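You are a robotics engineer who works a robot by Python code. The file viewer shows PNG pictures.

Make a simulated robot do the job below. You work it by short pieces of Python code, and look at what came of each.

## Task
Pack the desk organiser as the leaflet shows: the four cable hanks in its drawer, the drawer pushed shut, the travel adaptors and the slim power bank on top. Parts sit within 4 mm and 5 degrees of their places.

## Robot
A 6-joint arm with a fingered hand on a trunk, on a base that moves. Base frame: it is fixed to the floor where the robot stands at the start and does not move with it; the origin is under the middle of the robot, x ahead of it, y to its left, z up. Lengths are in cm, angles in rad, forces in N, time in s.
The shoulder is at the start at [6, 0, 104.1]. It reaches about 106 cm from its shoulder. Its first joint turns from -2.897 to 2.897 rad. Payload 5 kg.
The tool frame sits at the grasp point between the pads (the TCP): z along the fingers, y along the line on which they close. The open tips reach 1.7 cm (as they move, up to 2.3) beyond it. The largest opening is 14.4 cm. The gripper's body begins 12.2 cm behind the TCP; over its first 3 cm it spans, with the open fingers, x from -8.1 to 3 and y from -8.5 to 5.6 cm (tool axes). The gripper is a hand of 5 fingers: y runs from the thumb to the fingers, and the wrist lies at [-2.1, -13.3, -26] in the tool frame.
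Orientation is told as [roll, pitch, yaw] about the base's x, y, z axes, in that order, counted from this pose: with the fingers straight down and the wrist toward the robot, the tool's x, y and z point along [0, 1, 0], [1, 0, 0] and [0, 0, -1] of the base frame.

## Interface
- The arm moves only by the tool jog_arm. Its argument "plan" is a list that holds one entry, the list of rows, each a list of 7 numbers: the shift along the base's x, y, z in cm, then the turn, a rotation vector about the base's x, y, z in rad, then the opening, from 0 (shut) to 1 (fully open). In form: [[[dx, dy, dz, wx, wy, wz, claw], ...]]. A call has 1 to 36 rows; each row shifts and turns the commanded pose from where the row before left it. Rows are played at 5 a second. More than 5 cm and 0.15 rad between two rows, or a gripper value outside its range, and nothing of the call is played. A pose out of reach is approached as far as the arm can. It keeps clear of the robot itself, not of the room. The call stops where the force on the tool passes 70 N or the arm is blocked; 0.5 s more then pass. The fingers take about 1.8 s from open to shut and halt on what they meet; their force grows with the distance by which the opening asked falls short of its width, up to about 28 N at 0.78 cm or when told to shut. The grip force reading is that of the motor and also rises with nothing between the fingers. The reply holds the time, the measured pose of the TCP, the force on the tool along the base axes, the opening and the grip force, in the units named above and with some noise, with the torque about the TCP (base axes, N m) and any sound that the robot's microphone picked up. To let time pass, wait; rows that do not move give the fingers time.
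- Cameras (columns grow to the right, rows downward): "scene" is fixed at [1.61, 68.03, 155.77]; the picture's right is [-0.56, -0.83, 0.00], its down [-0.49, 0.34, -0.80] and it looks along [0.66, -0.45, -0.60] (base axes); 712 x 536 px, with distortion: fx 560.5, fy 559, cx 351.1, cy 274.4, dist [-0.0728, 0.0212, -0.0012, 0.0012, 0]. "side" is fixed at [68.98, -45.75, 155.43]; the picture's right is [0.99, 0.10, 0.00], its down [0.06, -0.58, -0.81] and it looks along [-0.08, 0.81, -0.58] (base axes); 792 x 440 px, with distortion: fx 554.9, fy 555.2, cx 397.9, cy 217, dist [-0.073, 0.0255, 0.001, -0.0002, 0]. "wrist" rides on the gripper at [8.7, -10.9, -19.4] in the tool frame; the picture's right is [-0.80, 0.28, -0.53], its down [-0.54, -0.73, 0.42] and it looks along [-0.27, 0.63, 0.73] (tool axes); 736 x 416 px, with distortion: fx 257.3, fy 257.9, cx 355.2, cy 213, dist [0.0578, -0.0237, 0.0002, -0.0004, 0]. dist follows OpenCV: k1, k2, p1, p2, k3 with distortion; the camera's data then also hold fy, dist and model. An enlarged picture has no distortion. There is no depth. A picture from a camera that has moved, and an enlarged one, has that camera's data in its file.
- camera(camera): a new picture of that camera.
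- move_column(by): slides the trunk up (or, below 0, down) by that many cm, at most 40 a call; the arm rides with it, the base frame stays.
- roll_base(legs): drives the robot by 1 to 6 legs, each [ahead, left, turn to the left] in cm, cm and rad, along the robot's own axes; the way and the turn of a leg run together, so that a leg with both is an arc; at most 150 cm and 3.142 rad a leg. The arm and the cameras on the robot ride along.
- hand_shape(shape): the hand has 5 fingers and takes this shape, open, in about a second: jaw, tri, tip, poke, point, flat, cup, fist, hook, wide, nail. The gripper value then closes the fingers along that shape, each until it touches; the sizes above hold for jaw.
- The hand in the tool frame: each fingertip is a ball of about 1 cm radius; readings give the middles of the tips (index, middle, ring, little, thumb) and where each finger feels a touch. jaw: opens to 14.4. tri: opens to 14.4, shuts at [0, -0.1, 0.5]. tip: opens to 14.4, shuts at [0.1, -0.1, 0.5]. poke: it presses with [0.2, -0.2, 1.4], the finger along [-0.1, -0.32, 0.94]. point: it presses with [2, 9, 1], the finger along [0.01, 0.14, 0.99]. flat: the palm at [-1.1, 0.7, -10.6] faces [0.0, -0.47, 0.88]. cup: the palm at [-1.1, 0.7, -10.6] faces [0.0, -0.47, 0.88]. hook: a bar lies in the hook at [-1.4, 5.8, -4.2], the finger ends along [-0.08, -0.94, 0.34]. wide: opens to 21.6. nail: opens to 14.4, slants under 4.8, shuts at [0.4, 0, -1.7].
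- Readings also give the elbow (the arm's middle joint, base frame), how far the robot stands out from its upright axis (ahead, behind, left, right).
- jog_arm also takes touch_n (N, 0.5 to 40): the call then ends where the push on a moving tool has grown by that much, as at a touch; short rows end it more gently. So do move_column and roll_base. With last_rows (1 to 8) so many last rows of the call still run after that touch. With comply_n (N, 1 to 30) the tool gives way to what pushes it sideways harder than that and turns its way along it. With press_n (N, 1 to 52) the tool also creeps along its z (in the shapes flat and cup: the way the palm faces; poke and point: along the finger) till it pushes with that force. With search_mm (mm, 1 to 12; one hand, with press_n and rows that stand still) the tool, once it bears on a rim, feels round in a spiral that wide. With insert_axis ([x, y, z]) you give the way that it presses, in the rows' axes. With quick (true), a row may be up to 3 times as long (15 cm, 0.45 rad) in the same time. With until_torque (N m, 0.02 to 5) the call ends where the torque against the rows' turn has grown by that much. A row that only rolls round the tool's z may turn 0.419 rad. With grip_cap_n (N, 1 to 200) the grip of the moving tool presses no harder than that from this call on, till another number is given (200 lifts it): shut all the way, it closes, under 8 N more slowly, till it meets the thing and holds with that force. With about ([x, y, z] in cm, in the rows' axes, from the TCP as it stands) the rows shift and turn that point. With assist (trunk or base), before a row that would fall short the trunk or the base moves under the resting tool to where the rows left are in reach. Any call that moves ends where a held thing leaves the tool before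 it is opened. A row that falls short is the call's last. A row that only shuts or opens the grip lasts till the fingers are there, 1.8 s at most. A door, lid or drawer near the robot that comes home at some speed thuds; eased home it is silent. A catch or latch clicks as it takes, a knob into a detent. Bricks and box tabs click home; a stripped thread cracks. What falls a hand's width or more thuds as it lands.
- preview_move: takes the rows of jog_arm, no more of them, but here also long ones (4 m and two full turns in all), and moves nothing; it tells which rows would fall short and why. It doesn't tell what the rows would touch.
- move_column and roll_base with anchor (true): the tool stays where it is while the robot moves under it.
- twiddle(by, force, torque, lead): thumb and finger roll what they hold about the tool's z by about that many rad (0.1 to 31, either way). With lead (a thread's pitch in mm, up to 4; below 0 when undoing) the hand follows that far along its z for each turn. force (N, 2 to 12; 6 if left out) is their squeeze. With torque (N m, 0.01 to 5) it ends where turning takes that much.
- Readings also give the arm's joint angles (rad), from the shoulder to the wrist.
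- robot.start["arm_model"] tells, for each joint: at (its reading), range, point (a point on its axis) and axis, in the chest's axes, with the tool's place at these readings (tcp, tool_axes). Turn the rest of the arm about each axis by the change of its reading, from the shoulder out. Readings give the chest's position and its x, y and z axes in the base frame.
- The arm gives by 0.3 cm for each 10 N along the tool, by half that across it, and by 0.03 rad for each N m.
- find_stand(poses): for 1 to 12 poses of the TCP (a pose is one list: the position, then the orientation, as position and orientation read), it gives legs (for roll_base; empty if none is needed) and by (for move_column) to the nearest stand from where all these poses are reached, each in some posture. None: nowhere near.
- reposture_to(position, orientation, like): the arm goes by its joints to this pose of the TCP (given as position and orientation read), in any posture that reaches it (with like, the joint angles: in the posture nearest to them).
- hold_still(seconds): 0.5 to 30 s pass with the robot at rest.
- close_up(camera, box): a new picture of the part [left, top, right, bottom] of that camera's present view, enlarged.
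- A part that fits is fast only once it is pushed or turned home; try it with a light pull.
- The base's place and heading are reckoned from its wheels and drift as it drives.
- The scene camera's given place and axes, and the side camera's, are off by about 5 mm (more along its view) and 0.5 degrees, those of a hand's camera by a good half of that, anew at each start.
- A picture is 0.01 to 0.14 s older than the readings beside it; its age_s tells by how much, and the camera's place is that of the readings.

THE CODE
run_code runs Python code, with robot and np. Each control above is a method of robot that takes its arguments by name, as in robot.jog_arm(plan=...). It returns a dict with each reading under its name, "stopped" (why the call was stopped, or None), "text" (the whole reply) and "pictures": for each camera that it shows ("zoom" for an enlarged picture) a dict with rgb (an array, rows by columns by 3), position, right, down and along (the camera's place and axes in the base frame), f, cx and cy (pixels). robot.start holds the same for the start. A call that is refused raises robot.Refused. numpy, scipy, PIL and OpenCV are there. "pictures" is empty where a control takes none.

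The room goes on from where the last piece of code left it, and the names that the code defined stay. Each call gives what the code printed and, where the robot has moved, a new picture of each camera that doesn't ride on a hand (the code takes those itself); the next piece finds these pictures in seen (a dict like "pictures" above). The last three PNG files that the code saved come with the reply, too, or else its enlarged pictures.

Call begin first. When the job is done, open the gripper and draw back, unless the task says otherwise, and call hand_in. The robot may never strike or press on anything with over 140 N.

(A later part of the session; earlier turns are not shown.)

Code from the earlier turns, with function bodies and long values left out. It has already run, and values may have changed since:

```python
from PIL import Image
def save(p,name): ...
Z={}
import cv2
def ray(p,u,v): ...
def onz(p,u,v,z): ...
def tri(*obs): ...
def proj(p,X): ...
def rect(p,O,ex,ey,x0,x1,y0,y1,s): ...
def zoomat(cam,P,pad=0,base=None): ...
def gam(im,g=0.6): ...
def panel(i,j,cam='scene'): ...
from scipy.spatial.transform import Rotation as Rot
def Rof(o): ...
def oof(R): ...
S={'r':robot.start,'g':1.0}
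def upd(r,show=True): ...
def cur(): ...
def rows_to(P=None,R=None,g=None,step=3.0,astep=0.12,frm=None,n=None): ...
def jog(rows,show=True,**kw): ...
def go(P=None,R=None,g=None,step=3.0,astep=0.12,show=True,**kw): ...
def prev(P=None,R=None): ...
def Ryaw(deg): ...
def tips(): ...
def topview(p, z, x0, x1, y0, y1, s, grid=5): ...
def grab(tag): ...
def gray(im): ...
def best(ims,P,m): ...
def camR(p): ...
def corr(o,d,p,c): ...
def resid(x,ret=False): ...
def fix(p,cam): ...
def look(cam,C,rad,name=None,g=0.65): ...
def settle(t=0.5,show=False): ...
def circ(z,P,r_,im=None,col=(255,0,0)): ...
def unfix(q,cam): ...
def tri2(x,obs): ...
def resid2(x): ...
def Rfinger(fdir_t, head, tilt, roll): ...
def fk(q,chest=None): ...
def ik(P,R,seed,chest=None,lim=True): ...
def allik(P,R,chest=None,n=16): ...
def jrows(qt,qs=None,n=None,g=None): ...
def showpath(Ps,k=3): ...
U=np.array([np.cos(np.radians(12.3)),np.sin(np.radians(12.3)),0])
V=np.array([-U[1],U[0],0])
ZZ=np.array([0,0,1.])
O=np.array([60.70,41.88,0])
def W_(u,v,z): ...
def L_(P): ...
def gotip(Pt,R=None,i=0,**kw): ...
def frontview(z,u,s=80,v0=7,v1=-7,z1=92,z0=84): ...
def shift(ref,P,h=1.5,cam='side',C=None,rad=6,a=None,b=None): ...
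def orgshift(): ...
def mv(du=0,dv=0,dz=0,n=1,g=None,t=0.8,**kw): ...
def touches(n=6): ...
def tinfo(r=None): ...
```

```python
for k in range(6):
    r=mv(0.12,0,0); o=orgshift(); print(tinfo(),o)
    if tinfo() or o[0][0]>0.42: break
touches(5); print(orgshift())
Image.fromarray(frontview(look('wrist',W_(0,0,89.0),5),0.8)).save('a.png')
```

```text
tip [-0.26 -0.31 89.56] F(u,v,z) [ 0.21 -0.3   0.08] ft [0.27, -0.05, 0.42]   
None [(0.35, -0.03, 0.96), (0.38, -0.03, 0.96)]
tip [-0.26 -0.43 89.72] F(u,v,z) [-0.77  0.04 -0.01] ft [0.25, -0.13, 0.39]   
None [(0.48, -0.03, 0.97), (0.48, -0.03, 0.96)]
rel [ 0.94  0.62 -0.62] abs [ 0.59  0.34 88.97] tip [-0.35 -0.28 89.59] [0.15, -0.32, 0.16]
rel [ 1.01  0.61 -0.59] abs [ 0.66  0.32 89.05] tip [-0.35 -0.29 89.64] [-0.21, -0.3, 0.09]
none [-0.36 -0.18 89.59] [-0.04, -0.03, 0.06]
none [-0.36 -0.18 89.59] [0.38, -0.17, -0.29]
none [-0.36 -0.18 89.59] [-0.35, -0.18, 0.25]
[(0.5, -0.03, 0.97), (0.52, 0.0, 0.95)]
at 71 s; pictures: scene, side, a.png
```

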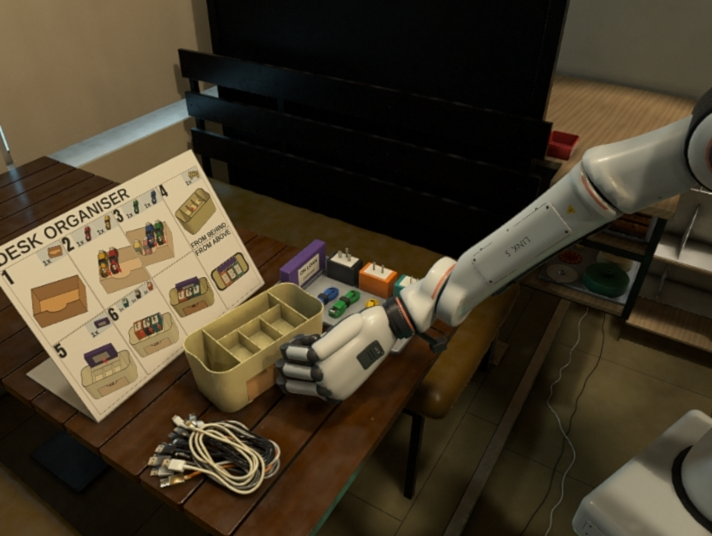

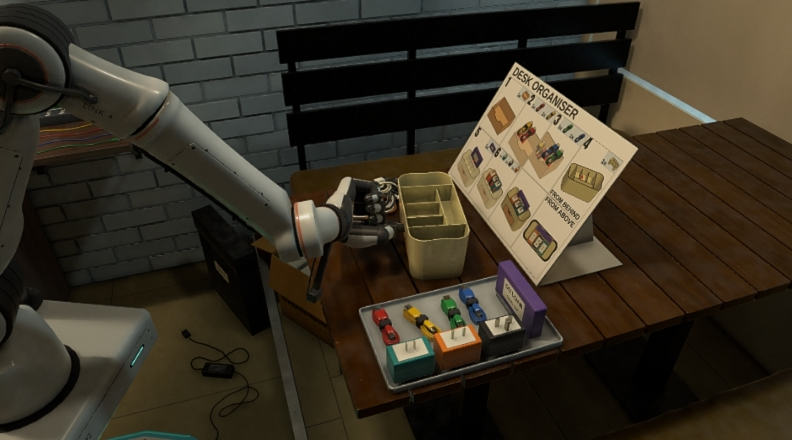

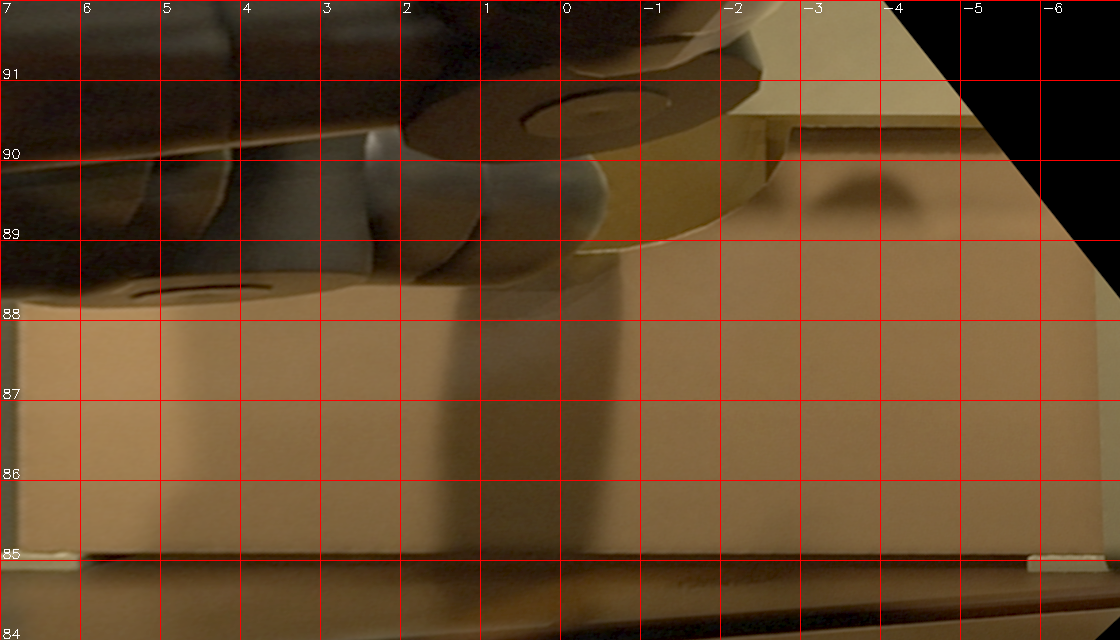

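```python
mv(-3,0,0,n=2); mv(-6,-7,8,n=5)
r=upd(robot.hand_shape(shape='point')); settle(); print(S['r']['fingertips'], L_(tips()))
FPT=[0.01,0.14,0.99]
ft=np.array(S['r']['fingertips'][0])
e1=onz(fix(robot.start['pictures']['scene'],'scene'),465,307,85.0); e2=onz(fix(robot.start['pictures']['scene'],'scene'),320,521,85.0); print(e1,e2)
ne=np.cross(e1-e2,ZZ); ne/=np.linalg.norm(ne); ne*=-np.sign(ne[0]); print(ne)
for h,t,ro in [(-12,4,92),(-20,4,92),(-12,4,100)]:
    R=Rfinger(FPT,h,t,ro); P=W_(-0.3,-0.3,89.6)-R@ft
    cam=P+R@[8.7,-10.9,-19.4]; 
    print(h,t,ro,'cam',cam.round(1),'off table',((cam-e1)@ne).round(1),'wrist',(P+R@[-2.1,-13.3,-26]).round(1),'thumb',L_(P+R@np.array(S['r']['fingertips'][4])))
    for dx in (0,-9):
        q,e_=ik(P+dx*U,R,S['r']['joint angles']); print(q.round(2),round(e_,2))
```

```text
tip [-3.24 -0.15 89.53] F(u,v,z) [-0.11 -0.28  0.16] ft [0.31, 0.16, 0.41]   
tip [-9.53 -7.04 97.36] F(u,v,z) [0.23 0.35 0.16] ft [0.31, 0.16, 0.41]   
pos [52.69, 32.74, 97.84] ori [-68.5  13.1 124.3] F [-0.4, 0.1, 0.2] T [0.02, -0.05, 0.02] w 0.02 gf 0.1 stop None
[[2.09, 8.91, -0.03], [-1.32, -1.05, -8.12], [-3.44, -1.36, -8.91], [-5.27, -1.48, -9.5], [2.5, 4.38, -3.71]] [[-13.64   0.11  93.94]
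 [-16.31  -9.96 102.18]
 [-16.34  -9.74 104.45]
 [-16.35  -9.4  106.35]
 [-15.35  -5.13  95.91]]
[58.71858114  1.9991868  85.        ] [36.0577927  49.61537746 85.        ]
[-0.90296052 -0.42972352  0.        ]
-12 4 92 cam [35.1 29.9 83.8] off table 9.3 wrist [28.7 29.4 94.9] thumb [-5.85 -2.13 89.31]
[-0.74  0.6   0.    2.4   2.86  1.8   1.03] 6.28
[-0.89  0.61  0.    2.57  2.86  2.08  0.93] 7.06
-20 4 92 cam [33.8 33.5 83.8] off table 9.0 wrist [27.3 33.9 94.9] thumb [-6.05 -1.34 89.31]
[-0.78  0.68  0.    2.38  2.86  1.97  0.94] 9.86
[-0.93  0.68  0.    2.55  2.86  2.24  0.86] 10.55
-12 4 100 cam [35.2 31.1 81.5] off table 8.7 wrist [28.5 29.2 92.3] thumb [-5.83 -2.01 88.77]
[-0.77  0.67  0.    2.37  2.86  1.93  1.08] 5.29
[-0.92  0.66  0.    2.55  2.86  2.2   1.  ] 5.99
at 77 s; pictures: scene, side
```

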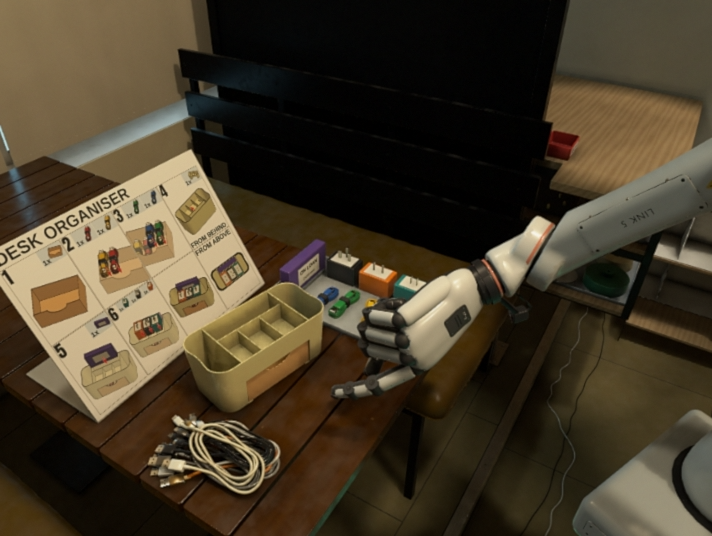

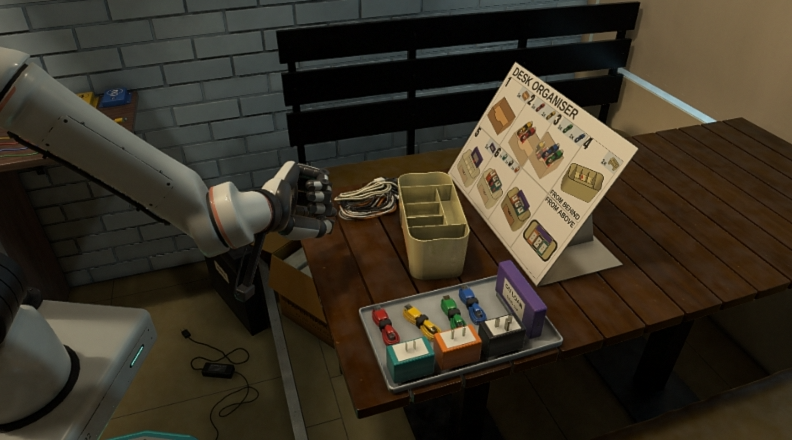

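```python
z=look('scene',tips()[0],2.5); Image.fromarray(circ(z,tips()[0],0.95)).save('a.png'); Z['nail_s']=z; Z['nail_pose']=(cur(),np.array(S['r']['fingertips'][0]))
z=look('wrist',tips()[0],2.5); Image.fromarray(circ(z,tips()[0],0.95)).save('b.png')
z=look('side',tips()[0],2.5); Image.fromarray(circ(z,tips()[0],0.95)).save('c.png')
ch=np.array(S['r']['chest position'])
for dz in (0,-15,-30):
  for h,t,ro in [(-12,4,92),(0,4,92)]:
    R=Rfinger(FPT,h,t,ro); P=W_(-0.3,-0.3,89.6)-R@ft
    for q in allik(P,R,ch+[0,0,dz],10):
        q2,e_=ik(P-6*U,R,q,ch+[0,0,dz])
        print(dz,h,q.round(2),fk(q,ch+[0,0,dz])[2][3].round(0),'|',q2.round(2),round(e_,2))
```

```text
0 -12 [-0.91  0.52  0.    2.32  1.1  -1.53 -1.25] [ 19.  17. 133.] | [-1.03  0.47  0.    2.44  1.24 -1.63 -1.18] 0.0
0 0 [-0.73  0.49  0.    2.39  0.67 -1.52 -1.13] [ 21.  13. 133.] | [-0.83  0.43  0.    2.53  0.82 -1.63 -1.08] 0.0
-15 -12 [-0.91  0.11  0.    2.34 -2.69  1.16  0.85] [ 11.   6. 124.] | [-1.03  0.    0.    2.46 -2.61  1.24  0.78] 0.0
-15 -12 [-0.91  0.11  0.    2.34  1.08 -1.16 -1.66] [ 11.   6. 124.] | [-1.03  0.    0.    2.46  1.22 -1.24 -1.67] 0.0
-15 0 [-0.73  0.05  0.    2.41  0.56 -1.02 -1.42] [ 10.   4. 124.] | [-0.83 -0.08  0.    2.56  0.7  -1.06 -1.48] 0.0
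-30 -12 [-0.91 -0.15  0.    2.18 -2.31  0.85  0.52] [  5.  -1. 110.] | [-1.03 -0.28  0.    2.3  -2.23  0.95  0.4 ] 0.0
-30 -12 [-0.91 -0.15  0.    2.18  1.27 -0.85 -2.18] [  5.  -1. 110.] | [-1.03 -0.28  0.    2.3   1.42 -0.96 -2.23] 0.0
-30 0 [-0.73 -0.22  0.    2.25 -2.78  0.55  1.04] [  3.  -3. 109.] | [-0.83 -0.38  0.    2.38 -2.57  0.58  0.84] 0.0
-30 0 [-0.73 -0.22  0.    2.25  0.64 -0.55 -1.82] [  3.  -3. 109.] | [-0.83 -0.38  0.    2.38  0.86 -0.58 -2.01] 0.0
at 77 s; pictures: a.png, b.png, c.png
```

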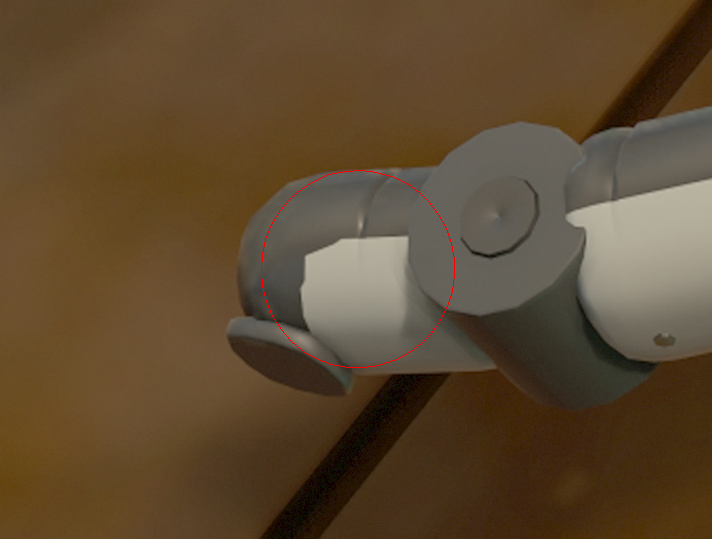

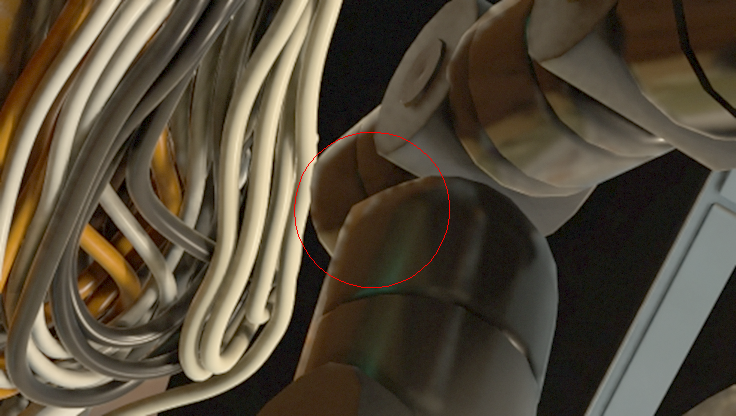

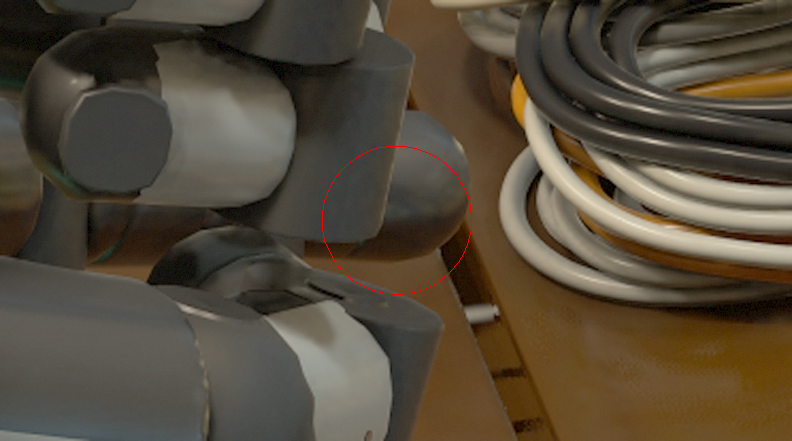

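```python
mv(2,2,10,n=4)
qt,e_=ik(np.array([50,33,112.]),Ryaw(12.3),[-0.632,-0.182,0,2.075,-0.873,1.014,0.843]); print(qt.round(2),e_)
rows,Ps=jrows(qt); print(len(rows)); showpath(Ps,4)
t=robot.preview_move(plan=[rows[:36]])['text']; print(t)
if 'every row' in t:
    jog(rows); S['g']=1.0; upd(robot.hand_shape(shape='jaw')); settle()
zs=look('scene',W_(0.5,0,89),8,'a.png'); zw=look('wrist',W_(0.5,0,89),8,'b.png')
```

```text
tip [-11.61   2.15 103.97] F(u,v,z) [ 0.03 -0.24  0.13] ft [2.09, 8.91, -0.03]   
[-0.73 -0.08  0.    1.79 -0.67  1.04  0.4 ] 5.1695505046481e-14
35
[ 54.  35. 108.] minz 103.0 maxx 62.0 cam [ 43.  14. 110.]
[ 53.  37. 109.] minz 103.0 maxx 60.0 cam [ 47.  14. 113.]
[ 51.  39. 110.] minz 103.0 maxx 59.0 cam [ 50.  16. 117.]
[ 50.  41. 110.] minz 103.0 maxx 55.0 cam [ 52.  20. 122.]
[ 48.  41. 110.] minz 103.0 maxx 53.0 cam [ 53.  25. 126.]
[ 46.  41. 109.] minz 101.0 maxx 53.0 cam [ 51.  30. 130.]
[ 46.  40. 109.] minz 101.0 maxx 55.0 cam [ 48.  34. 132.]
[ 46.  38. 109.] minz 102.0 maxx 56.0 cam [ 44.  37. 133.]
[ 48.  35. 110.] minz 106.0 maxx 56.0 cam [ 40.  39. 132.]
[ 50.  33. 112.] minz 111.0 maxx 58.0 cam [ 37.  39. 131.]
every row is in reach
fingertips at the last pose, as now bent (base frame): [[58.6, 36.8, 111.9], [49.6, 31.3, 120.0], [49.8, 29.2, 120.8], [50.1, 27.4, 121.4], [54.1, 36.3, 115.7]]
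pos [50.38, 33.12, 111.96] ori [-0.1 -0.3 12.4] F [-0.1, 0.3, 0.3] T [-0.07, -0.01, 0.03] w 13.63 gf 0.0 stop None
    ["joints allow a turn about the tool's z of: [1.745, -2.269]"]
pos [50.41, 33.08, 111.94] ori [ 0.  -0.2 12.4] F [0.1, -0.2, 0.0] T [-0.01, 0.0, 0.03] w 13.27 gf 0.0 stop None
at 90 s; pictures: scene, side, a.png, b.png
```

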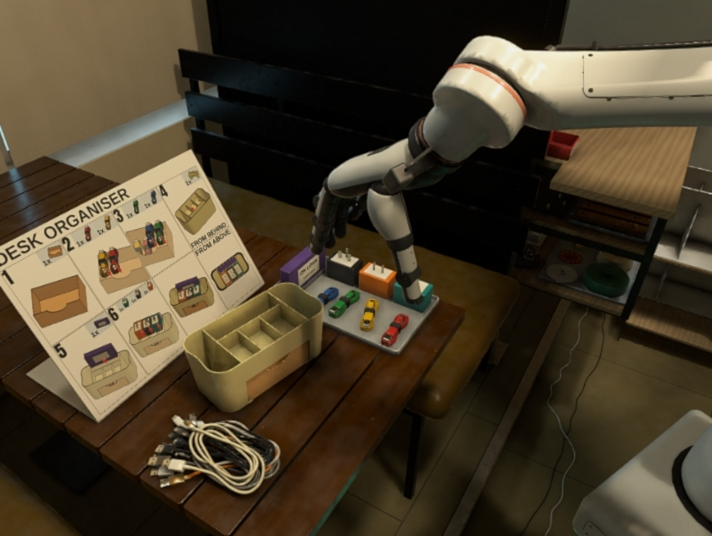

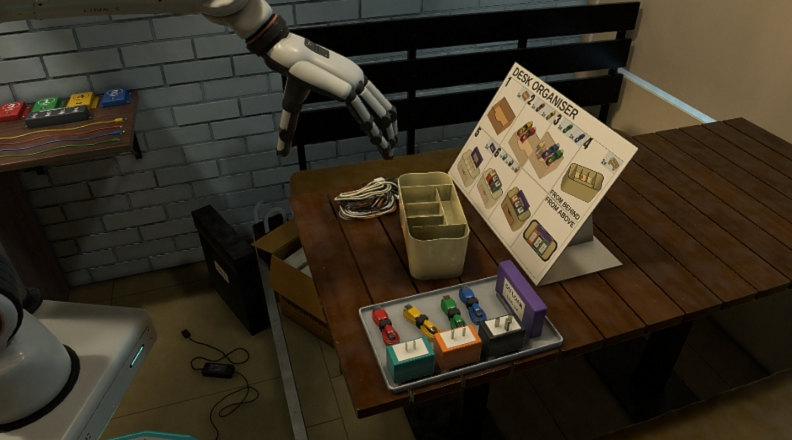

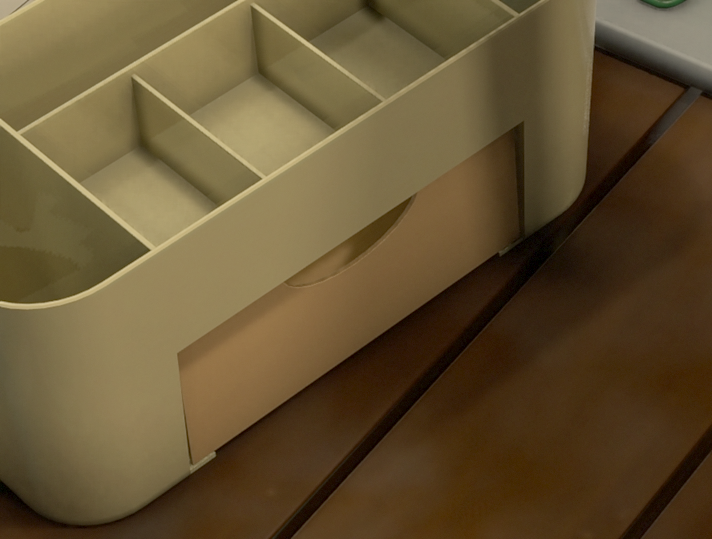

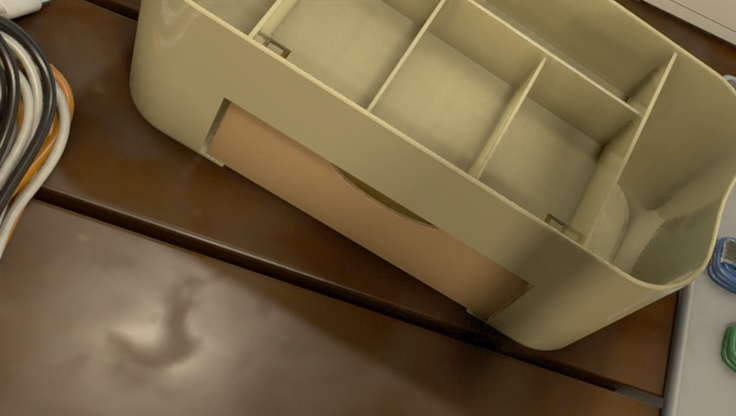

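```python
def ltop(z,zz,u0,u1,v0,v1,s=50,grid=1,g=0.6,Oo=None,Uu=None):
    Uu=U if Uu is None else Uu; Vv=np.array([-Uu[1],Uu[0],0]); Oo=O if Oo is None else Oo
    im=gam(rect(z,Oo+u1*Uu+v1*Vv+zz*ZZ,-Vv,-Uu,0,v1-v0,0,u1-u0,s),g).copy(); ov=im.copy()
    if grid:
        for u in np.arange(np.ceil(u0/grid)*grid,u1,grid):
            r_=int(round((u1-u)*s)); cv2.line(ov,(0,r_),(im.shape[1],r_),(0,255,255),1); cv2.putText(im,'%g'%u,(2,r_-2),0,0.4,(255,255,255),1); cv2.putText(ov,'%g'%u,(2,r_-2),0,0.4,(255,255,255),1)
        for v in np.arange(np.ceil(v0/grid)*grid,v1,grid):
            c=int(round((v1-v)*s)); cv2.line(ov,(c,0),(c,im.shape[0]),(0,255,255),1); cv2.putText(im,'%g'%v,(c+2,12),0,0.4,(255,255,255),1); cv2.putText(ov,'%g'%v,(c+2,12),0,0.4,(255,255,255),1)
    return cv2.addWeighted(im,0.65,ov,0.35,0)
r=jog([[0,0,0,0,0,0,1.0]]*3); print(r['fingertips'])
go(W_(5.4,0,104),Ryaw(12.3)); settle(show=True); print(L_(tips()))
for cam in ('scene','side','wrist'):
    z=look(cam,W_(5.4,0,94),12); Image.fromarray(ltop(z,95.0,-2,13,-13,13,45)).save(cam+'.png')
```

```text
pos [50.39, 33.09, 111.94] ori [ 0.  -0.2 12.2] F [-0.3, 0.7, -0.7] T [0.01, 0.02, 0.0] w 13.74 gf 0.0 stop None
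    ['mean force: [-0.03, -0.11, -0.01]', "joints allow a turn about the tool's z of: [1.745, -2.269]"]
[[0.95, 8.15, 0.52], [-1.54, 8.23, 0.61], [-3.88, 8.32, 0.02], [-6.0, 7.62, -2.5], [0.03, -8.3, 0.26]]
pos [66.16, 42.9, 104.06] ori [ 0.   0.2 12.3] F [0.1, 0.4, 0.4] T [0.04, -0.03, 0.0] w 13.74 gf 0.1 stop None
    ["joints allow a turn about the tool's z of: [1.047, -1.571]"]
pos [66.17, 42.91, 104.08] ori [ 0.  -0.2 12.3] F [0.2, -0.3, 0.9] T [0.03, 0.01, -0.01] w 13.74 gf 0.1 stop None
    ['mean force: [0.04, 0.27, -0.11]']
[[ 13.71   0.8  103.58]
 [ 13.79  -1.7  103.49]
 [ 13.89  -4.04 104.08]
 [ 13.15  -6.14 106.66]
 [ -2.73  -0.13 103.8 ]]
at 99 s; pictures: scene, side, scene.png, side.png, wrist.png
```

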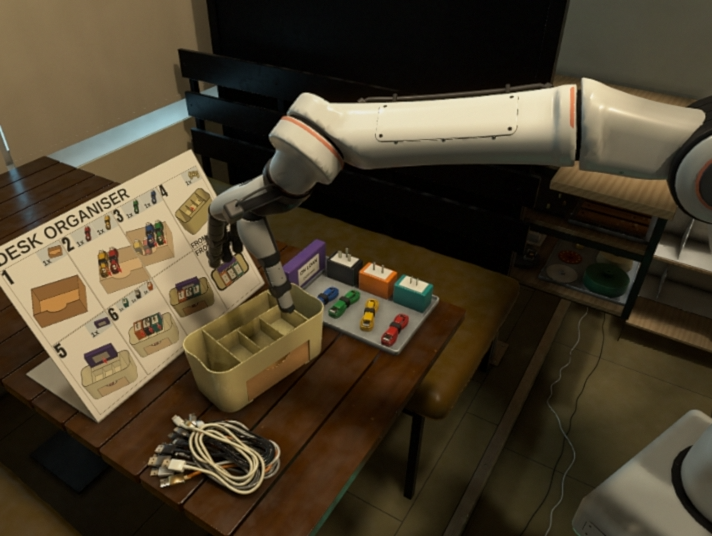

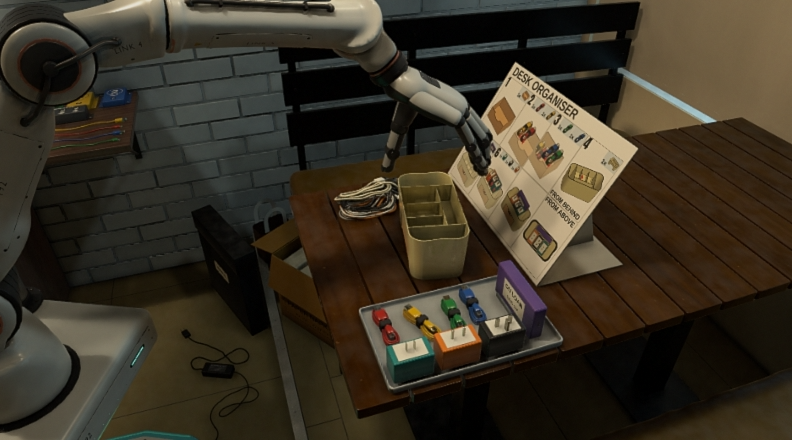

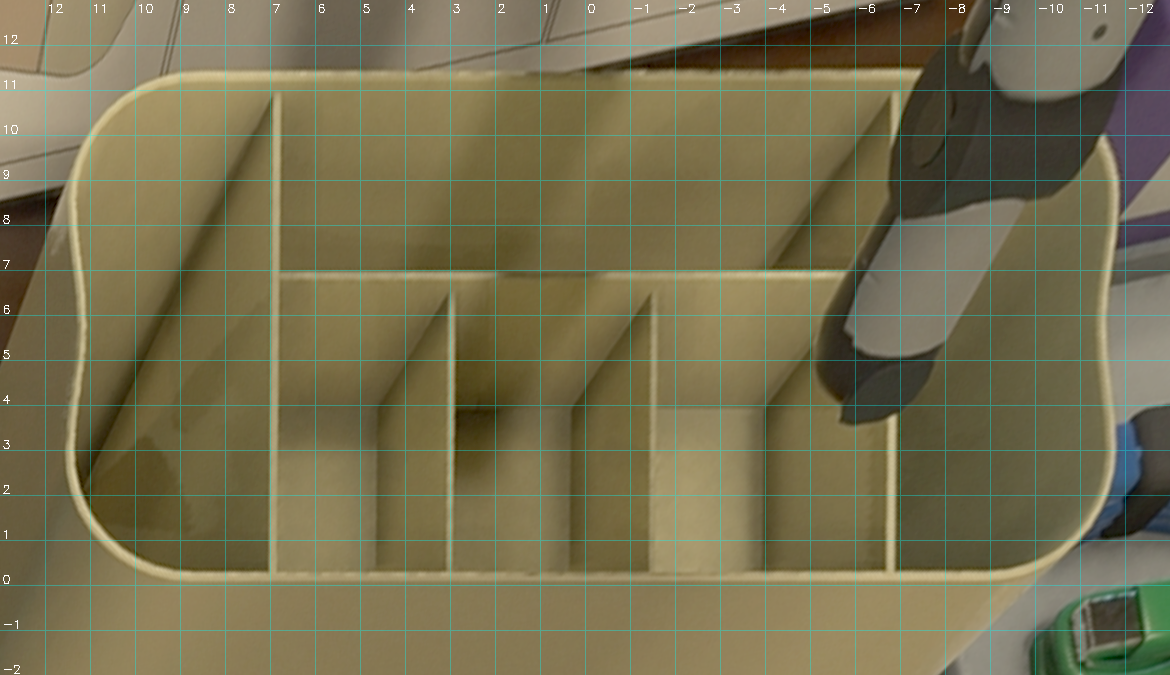

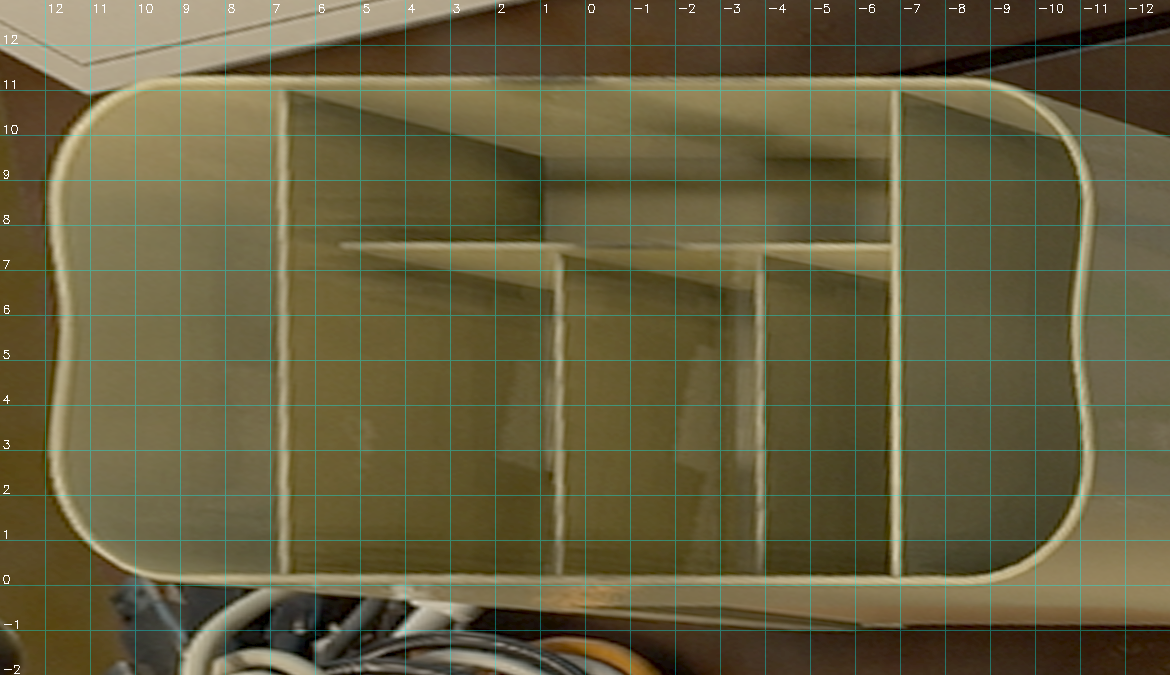

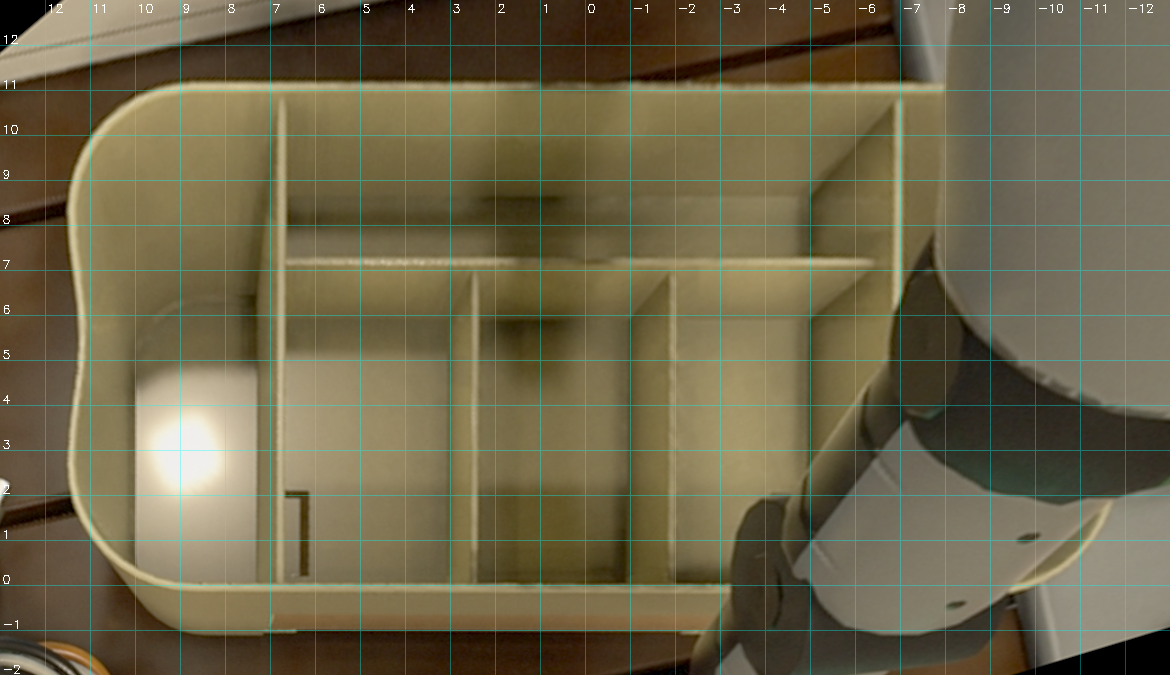

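```python
go(W_(5.5,0.3,97),Ryaw(12.3),step=2); settle()
go(W_(5.5,0.3,93.7),Ryaw(12.3),step=1.2,touch_n=3); settle(show=True); print(L_(tips()))
r=jog([[0,0,0,0,0,0,0.85]]*2); r=jog([[0,0,0,0,0,0,0.6]]*4,grip_cap_n=10); r=settle(show=True); print(L_(tips()),r.get('touch'))
look('scene',W_(5,0,93),13,'a.png'); look('side',W_(5,0,93),11,'b.png')
```

```text
pos [65.83, 43.38, 96.81] ori [-0.1 -0.1 12.3] F [-0.6, -0.8, 0.5] T [0.01, 0.03, 0.03] w 13.74 gf 0.0 stop None
    ["joints allow a turn about the tool's z of: [1.222, -1.745]"]
pos [65.99, 43.42, 93.6] ori [ 0.1  0.3 12.3] F [0.1, -0.2, -0.6] T [0.0, 0.0, 0.02] w 13.74 gf 0.0 stop None
    ["joints allow a turn about the tool's z of: [1.222, -1.745]"]
pos [65.99, 43.42, 93.6] ori [ 0.1  0.3 12.3] F [-0.6, 0.4, 0.0] T [0.01, 0.02, 0.0] w 13.74 gf 0.1 stop None
    ['mean force: [-0.02, 0.41, -0.13]']
[[13.65  1.32 93.03]
 [13.73 -1.17 92.94]
 [13.81 -3.5  93.53]
 [13.2  -5.59 96.01]
 [-2.81  0.42 93.39]]
pos [65.99, 43.42, 93.6] ori [ 0.1  0.3 12.3] F [-0.6, 0.2, 0.4] T [-0.02, -0.02, -0.01] w 12.2 gf 0.0 stop None
    ['mean force: [-0.03, 0.05, 0.01]', "joints allow a turn about the tool's z of: [1.222, -1.745]"]
pos [66.01, 43.43, 93.62] ori [ 0.1  0.5 12.3] F [0.5, 0.0, 0.5] T [-0.08, 0.03, -0.02] w 10.59 gf 9.7 stop None
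    ['mean force: [-0.01, -0.14, -0.22]', 'touch: [[0.77, 5.5, 0.61], [-1.54, 5.44, 0.55], [-3.88, 5.4, 0.02], [-6.09, 5.39, -1.39], [0.14, -5.47, 0.31]]', "joints allow a turn about the tool's z of: [1.222, -1.745]"]
pos [66.0, 43.42, 93.62] ori [-0.1  0.5 12.4] F [0.7, 0.5, 0.7] T [-0.08, 0.03, 0.03] w 10.59 gf 10.3 stop None
    ['mean force: [0.85, 0.54, 0.82]', 'touch: [[0.77, 5.48, 0.66], [-1.66, 5.38, 0.57], [-3.9, 5.34, -0.02], [-6.0, 5.38, -1.37], [0.07, -5.52, 0.28]]']
[[11.85  1.2  92.97]
 [11.89 -1.14 92.97]
 [11.82 -3.55 93.5 ]
 [11.5  -5.67 95.38]
 [-0.73  0.48 93.14]] [[0.77, 5.48, 0.66], [-1.66, 5.38, 0.57], [-3.9, 5.34, -0.02], [-6.0, 5.38, -1.37], [0.07, -5.52, 0.28]]
at 109 s; pictures: scene, side, a.png, b.png
```

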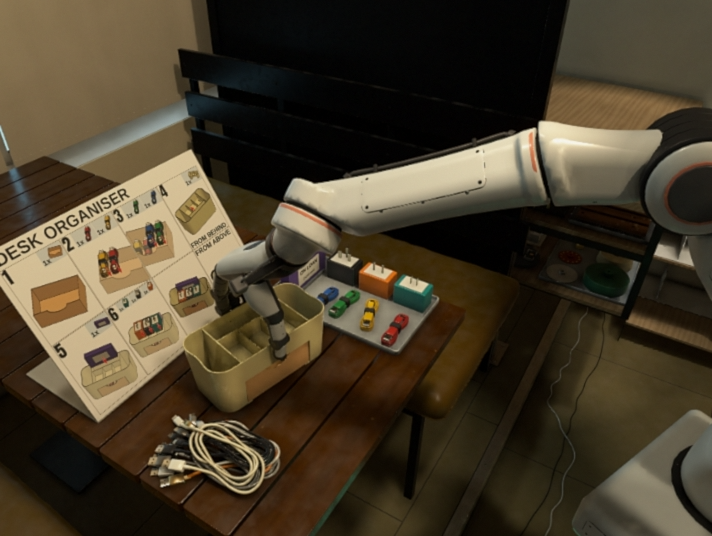

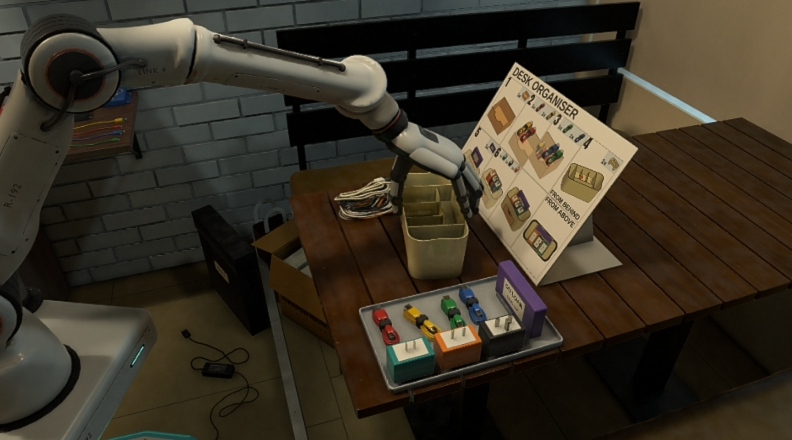

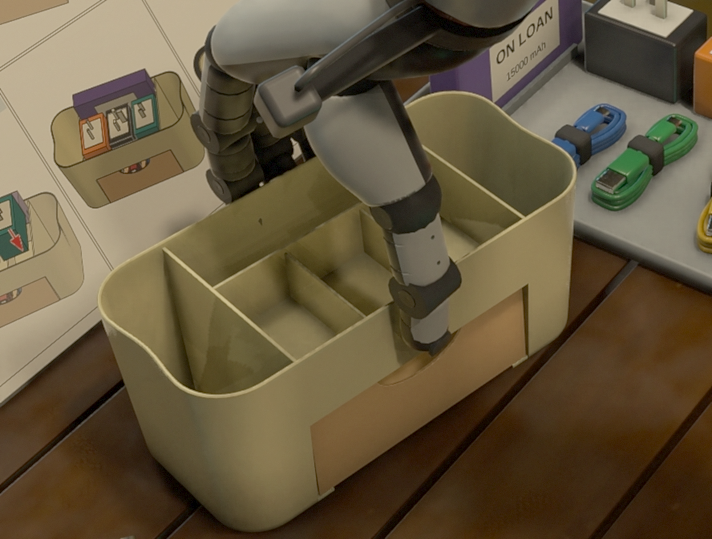

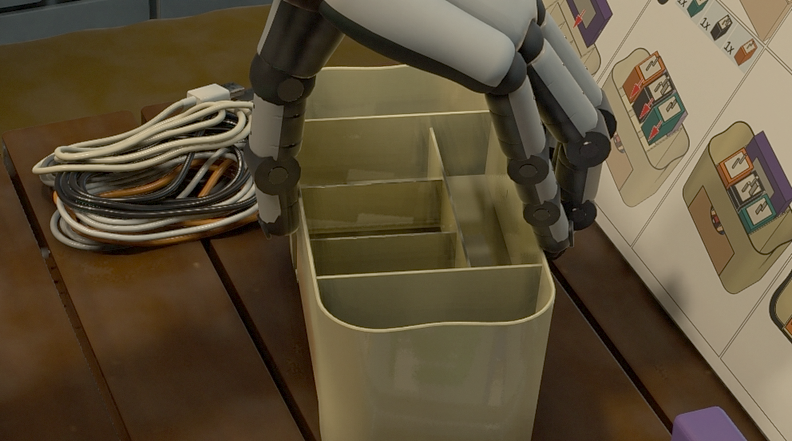

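```python
def rot_about(C,axis,ang,n,shift_=np.zeros(3)):
    p,R=cur(); rows=[]; pp=p
    for k in range(1,n+1):
        pn=C+Rot.from_rotvec(axis*ang*k/n).apply(p-C)+shift_*k/n
        rows.append([*map(float,pn-pp),*map(float,axis*ang/n),S['g']]); pp=pn
    return rows
P_hold,R_hold=cur()
EDGE_t=R_hold.T@(W_(0.5,0,85.0)-P_hold)
def edge(): p,R=cur(); return p+R@EDGE_t
mv(0,0,0.9,n=3); mv(1.5,0,0,n=3); print(L_(edge()))
jog(rot_about(edge(),V,-np.radians(20),10)); settle(1.0,True); print(L_(edge()))
look('scene',W_(3,0,91),12,'a.png')
jog(rot_about(edge(),V,-np.radians(10),8)); settle(1.5,True); print(L_(edge()))
look('scene',W_(3,0,91),12,'b.png'); look('side',W_(3,0,91),11,'c.png')
```

```text
tip [11.96  1.03 94.01] F(u,v,z) [-0.   -0.14 -1.86] ft [0.82, 6.35, 0.6]  {'touch': [[0.86, 5.52, 0.6], [-1.62, 5.5, 0.46], [-4.01, 5.39, 0.0], [-6.01, 5.43, -1.32], [-0.03, -5.54, 0.37]]} 
tip [13.35  1.05 94.06] F(u,v,z) [ 0.   -0.17 -1.9 ] ft [0.82, 6.35, 0.6]  {'touch': [[0.78, 5.52, 0.57], [-1.56, 5.37, 0.53], [-3.96, 5.39, -0.02], [-6.04, 5.46, -1.41], [0.04, -5.44, 0.41]]} 
[ 2.01 -0.11 86.07]
pos [64.15, 43.02, 95.72] ori [  0.2 -19.4  12.4] F [-0.7, 0.4, -2.1] T [-0.02, -0.01, 0.0] w 10.45 gf 10.1 stop None
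    ['touch: [[0.8, 5.58, 0.54], [-1.47, 5.41, 0.45], [-3.85, 5.42, 0.02], [-5.98, 5.48, -1.38], [-0.01, -5.56, 0.45]]', "joints allow a turn about the tool's z of: [2.094, -0.349]"]
pos [64.19, 42.99, 95.68] ori [  0.2 -19.4  12.5] F [-0.2, -0.4, -1.7] T [0.0, 0.04, 0.01] w 10.33 gf 9.9 stop None
    ['mean force: [-0.08, -0.07, -1.95]', 'touch: [[0.79, 5.49, 0.64], [-1.49, 5.37, 0.56], [-3.87, 5.36, 0.0], -, [-0.03, -5.45, 0.38]]']
[ 1.86  0.01 85.87]
pos [62.35, 42.49, 96.13] ori [ -0.1 -29.3  12.5] F [-0.2, -0.5, -1.2] T [-0.02, 0.02, 0.02] w 10.34 gf 10.3 stop None
    ['touch: [[0.92, 5.53, 0.61], [-1.5, 5.44, 0.48], [-3.84, 5.43, -0.02], -, [0.02, -5.49, 0.44]]', "joints allow a turn about the tool's z of: [3.142, -0.524]"]
pos [62.38, 42.48, 96.13] ori [  0.1 -29.2  12.5] F [-0.7, -1.2, -2.5] T [-0.02, 0.03, 0.02] w 10.31 gf 10.3 stop None
    ['mean force: [-0.07, -0.05, -1.89]', 'touch: [[0.79, 5.53, 0.62], [-1.52, 5.37, 0.47], [-3.9, 5.56, 0.05], [-6.02, 5.59, -1.29], [-0.11, -5.5, 0.3]]']
[ 1.68 -0.12 86.16]
at 120 s; pictures: scene, side, a.png, b.png, c.png
```

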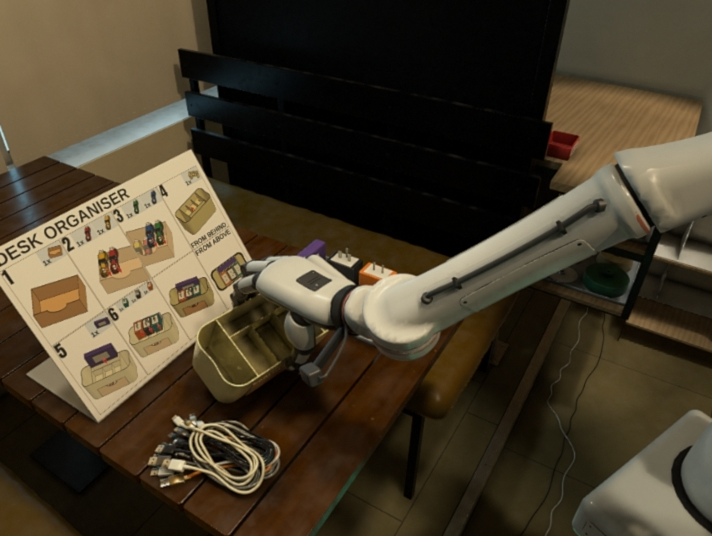

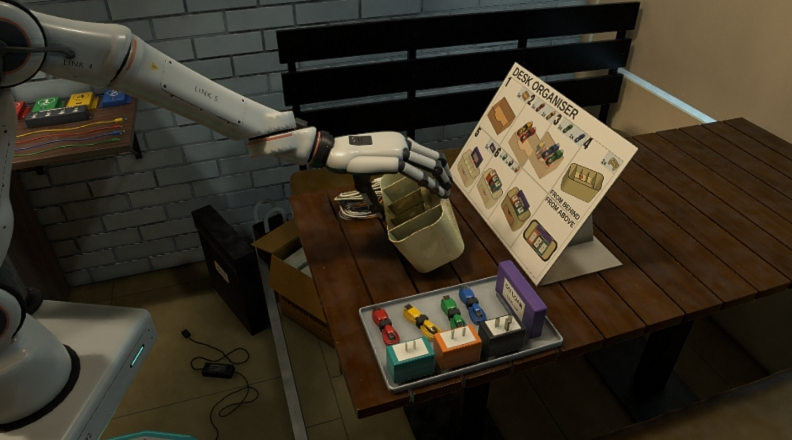

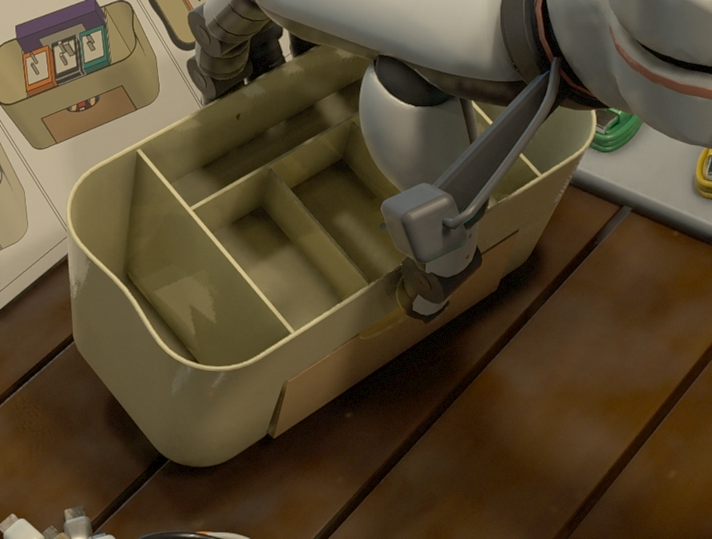

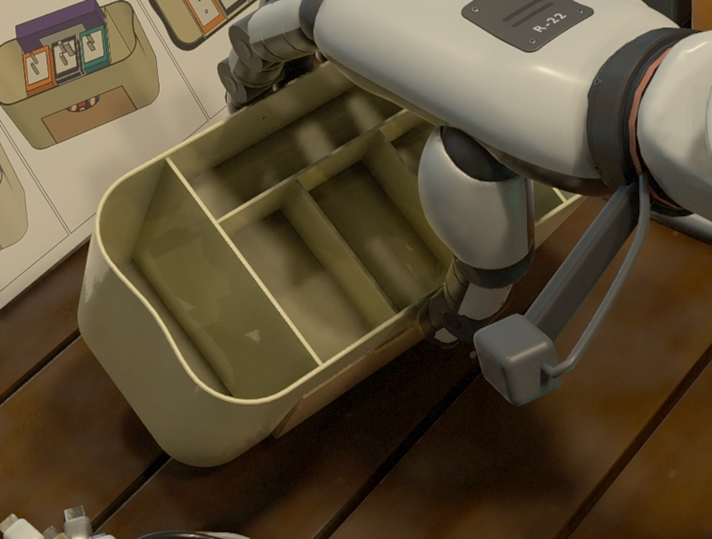

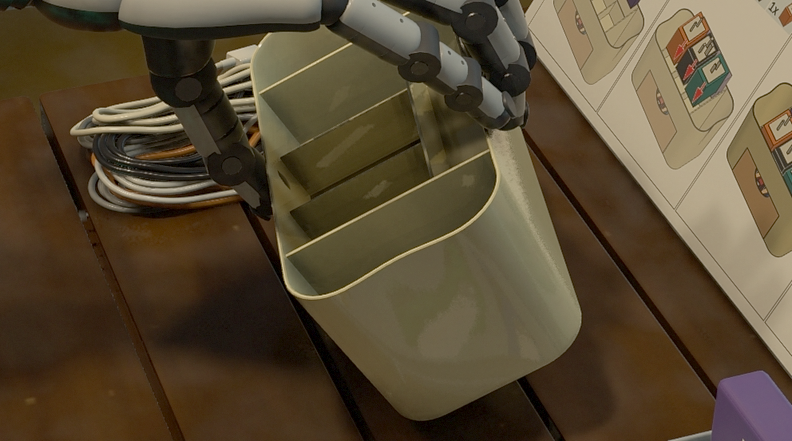

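```python
z=look('wrist',edge()+[0,0,2.5],8,'a.png',0.55)
z=look('scene',edge()+6.5*V+[0,0,2],3.5,'b.png',0.5)
print(S['r']['joint angles'])
```

```text
[-0.815, 0.318, 0.0, 1.972, -2.112, 0.677, 2.096]
at 120 s; pictures: a.png, b.png
```

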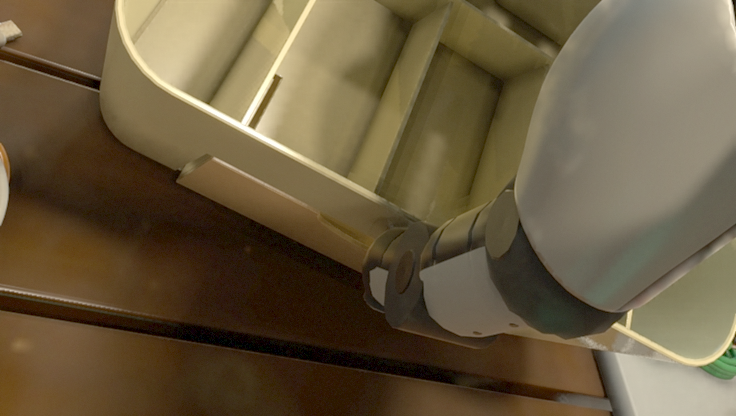

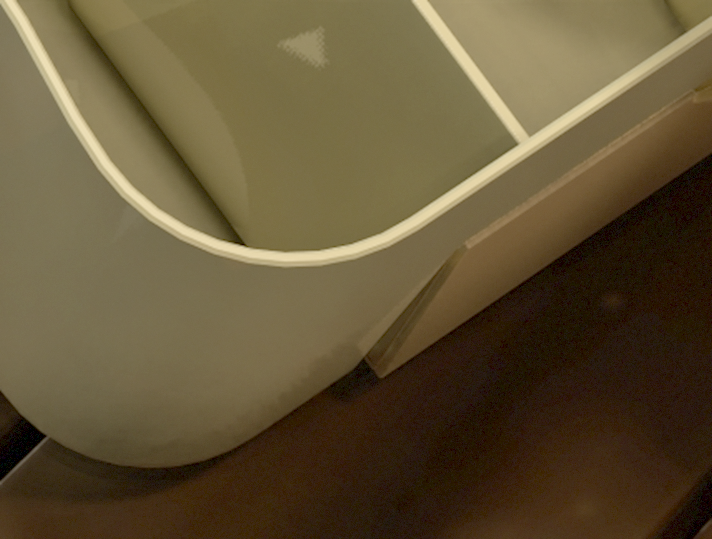

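```python
ch=np.array(S['r']['chest position'])
for dz in (0,-10,-20,-30):
    q=np.array(S['r']['joint angles'])
    for a in (30,40,50,60,70,80):
        Rt=Rot.from_rotvec(-V*np.radians(a)).as_matrix()@R_hold; Pt=W_(7,0,86.1)-Rt@EDGE_t
        q,e_=ik(Pt,Rt,q,ch+[0,0,dz]); print(dz,a,q.round(2),round(e_,2),fk(q,ch+[0,0,dz])[2][5].round(0))
```

```text
0 30 [-0.76  0.43  0.    1.82 -2.09  0.62  2.06] 0.0 [ 44.  36. 112.]
0 40 [-0.81  0.43  0.    1.96 -2.47  0.89  2.32] 0.0 [ 40.  36. 108.]
0 50 [-0.85  0.48  0.    2.05 -2.72  1.22  2.4 ] 0.0 [ 37.  35. 102.]
0 60 [-0.9   0.58  0.    2.08 -2.86  1.55  2.37] 0.95 [34. 35. 97.]
0 70 [-0.97  0.68  0.    2.03 -2.86  1.79  2.28] 4.16 [32. 38. 93.]
0 80 [-1.04  0.79  0.    1.97 -2.86  2.    2.2 ] 7.64 [30. 40. 90.]
-10 30 [-0.76  0.3   0.    1.73 -1.7   0.58  1.64] 0.0 [ 44.  36. 112.]
-10 40 [-0.81  0.26  0.    1.9  -2.21  0.75  2.07] 0.0 [ 40.  36. 108.]
-10 50 [-0.85  0.28  0.    2.03 -2.55  1.03  2.26] 0.0 [ 37.  35. 102.]
-10 60 [-0.88  0.35  0.    2.11 -2.8   1.37  2.32] 0.0 [35. 34. 96.]
-10 70 [-0.94  0.44  0.    2.11 -2.86  1.65  2.24] 2.51 [32. 36. 92.]
-10 80 [-1.01  0.53  0.    2.06 -2.86  1.86  2.16] 6.31 [31. 39. 90.]
-20 30 [-0.76  0.23  0.    1.58 -1.33  0.64  1.18] 0.0 [ 44.  36. 112.]
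-20 40 [-0.81  0.16  0.    1.78 -1.87  0.67  1.71] 0.0 [ 40.  36. 108.]
-20 50 [-0.85  0.14  0.    1.94 -2.32  0.87  2.05] 0.0 [ 37.  35. 102.]
-20 60 [-0.88  0.17  0.    2.06 -2.64  1.16  2.2 ] 0.0 [35. 34. 96.]
-20 70 [-0.9   0.25  0.    2.13 -2.86  1.49  2.22] 0.43 [33. 34. 91.]
-20 80 [-0.98  0.32  0.    2.1  -2.86  1.7   2.12] 4.48 [31. 37. 88.]
-30 30 [-0.76  0.22  0.    1.34 -1.07  0.79  0.78] 0.0 [ 44.  36. 112.]
-30 40 [-0.81  0.12  0.    1.58 -1.52  0.69  1.27] 0.0 [ 40.  36. 108.]
-30 50 [-0.85  0.05  0.    1.78 -2.02  0.76  1.73] 0.0 [ 37.  35. 102.]
-30 60 [-0.88  0.04  0.    1.94 -2.43  0.98  2.02] 0.0 [35. 34. 96.]
-30 70 [-0.9   0.08  0.    2.05 -2.74  1.27  2.14] 0.0 [33. 34. 90.]
-30 80 [-0.94  0.15  0.    2.08 -2.86  1.53  2.1 ] 2.28 [32. 35. 86.]
at 120 s; pictures: none, as the robot has not moved
```

```python
mv(5,0,0.1,n=4)
jog(rot_about(edge(),V,-np.radians(25),12),touch_n=5); settle(1.5,True); print(L_(edge()))
z=look('wrist',edge()+[0,0,2.5],8,'a.png',0.55)
look('side',edge()+[0,0,4],11,'b.png')
```

```text
tip [12.55  0.91 98.71] F(u,v,z) [-0.2  -0.08 -1.74] ft [0.82, 6.23, 0.61]  {'touch': [[0.84, 5.5, 0.56], [-1.56, 5.35, 0.47], [-3.8, 5.37, 0.08], [-5.98, 5.48, -1.26], [0.04, -5.48, 0.42]]} 
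pos [63.25, 42.58, 95.21] ori [ -0.3 -54.7  12.9] F [-0.9, -0.9, -2.6] T [0.01, 0.08, -0.01] w 10.32 gf 10.7 stop None
    ['touch: [[0.93, 5.53, 0.54], [-1.46, 5.35, 0.51], [-3.77, 5.36, 0.01], -, [0.01, -5.45, 0.35]]', "joints allow a turn about the tool's z of: [1.92, 0.0]"]
pos [63.29, 42.67, 95.07] ori [ -0.3 -54.7  12.8] F [-0.4, -0.5, -2.2] T [0.0, 0.11, -0.02] w 10.32 gf 10.5 stop None
    ['mean force: [-0.06, 0.2, -1.92]', 'touch: [[0.88, 5.48, 0.64], [-1.46, 5.41, 0.49], [-3.82, 5.38, 0.02], -, [-0.03, -5.5, 0.39]]']
[ 6.91 -0.16 86.03]
at 126 s; pictures: scene, side, a.png, b.png
```

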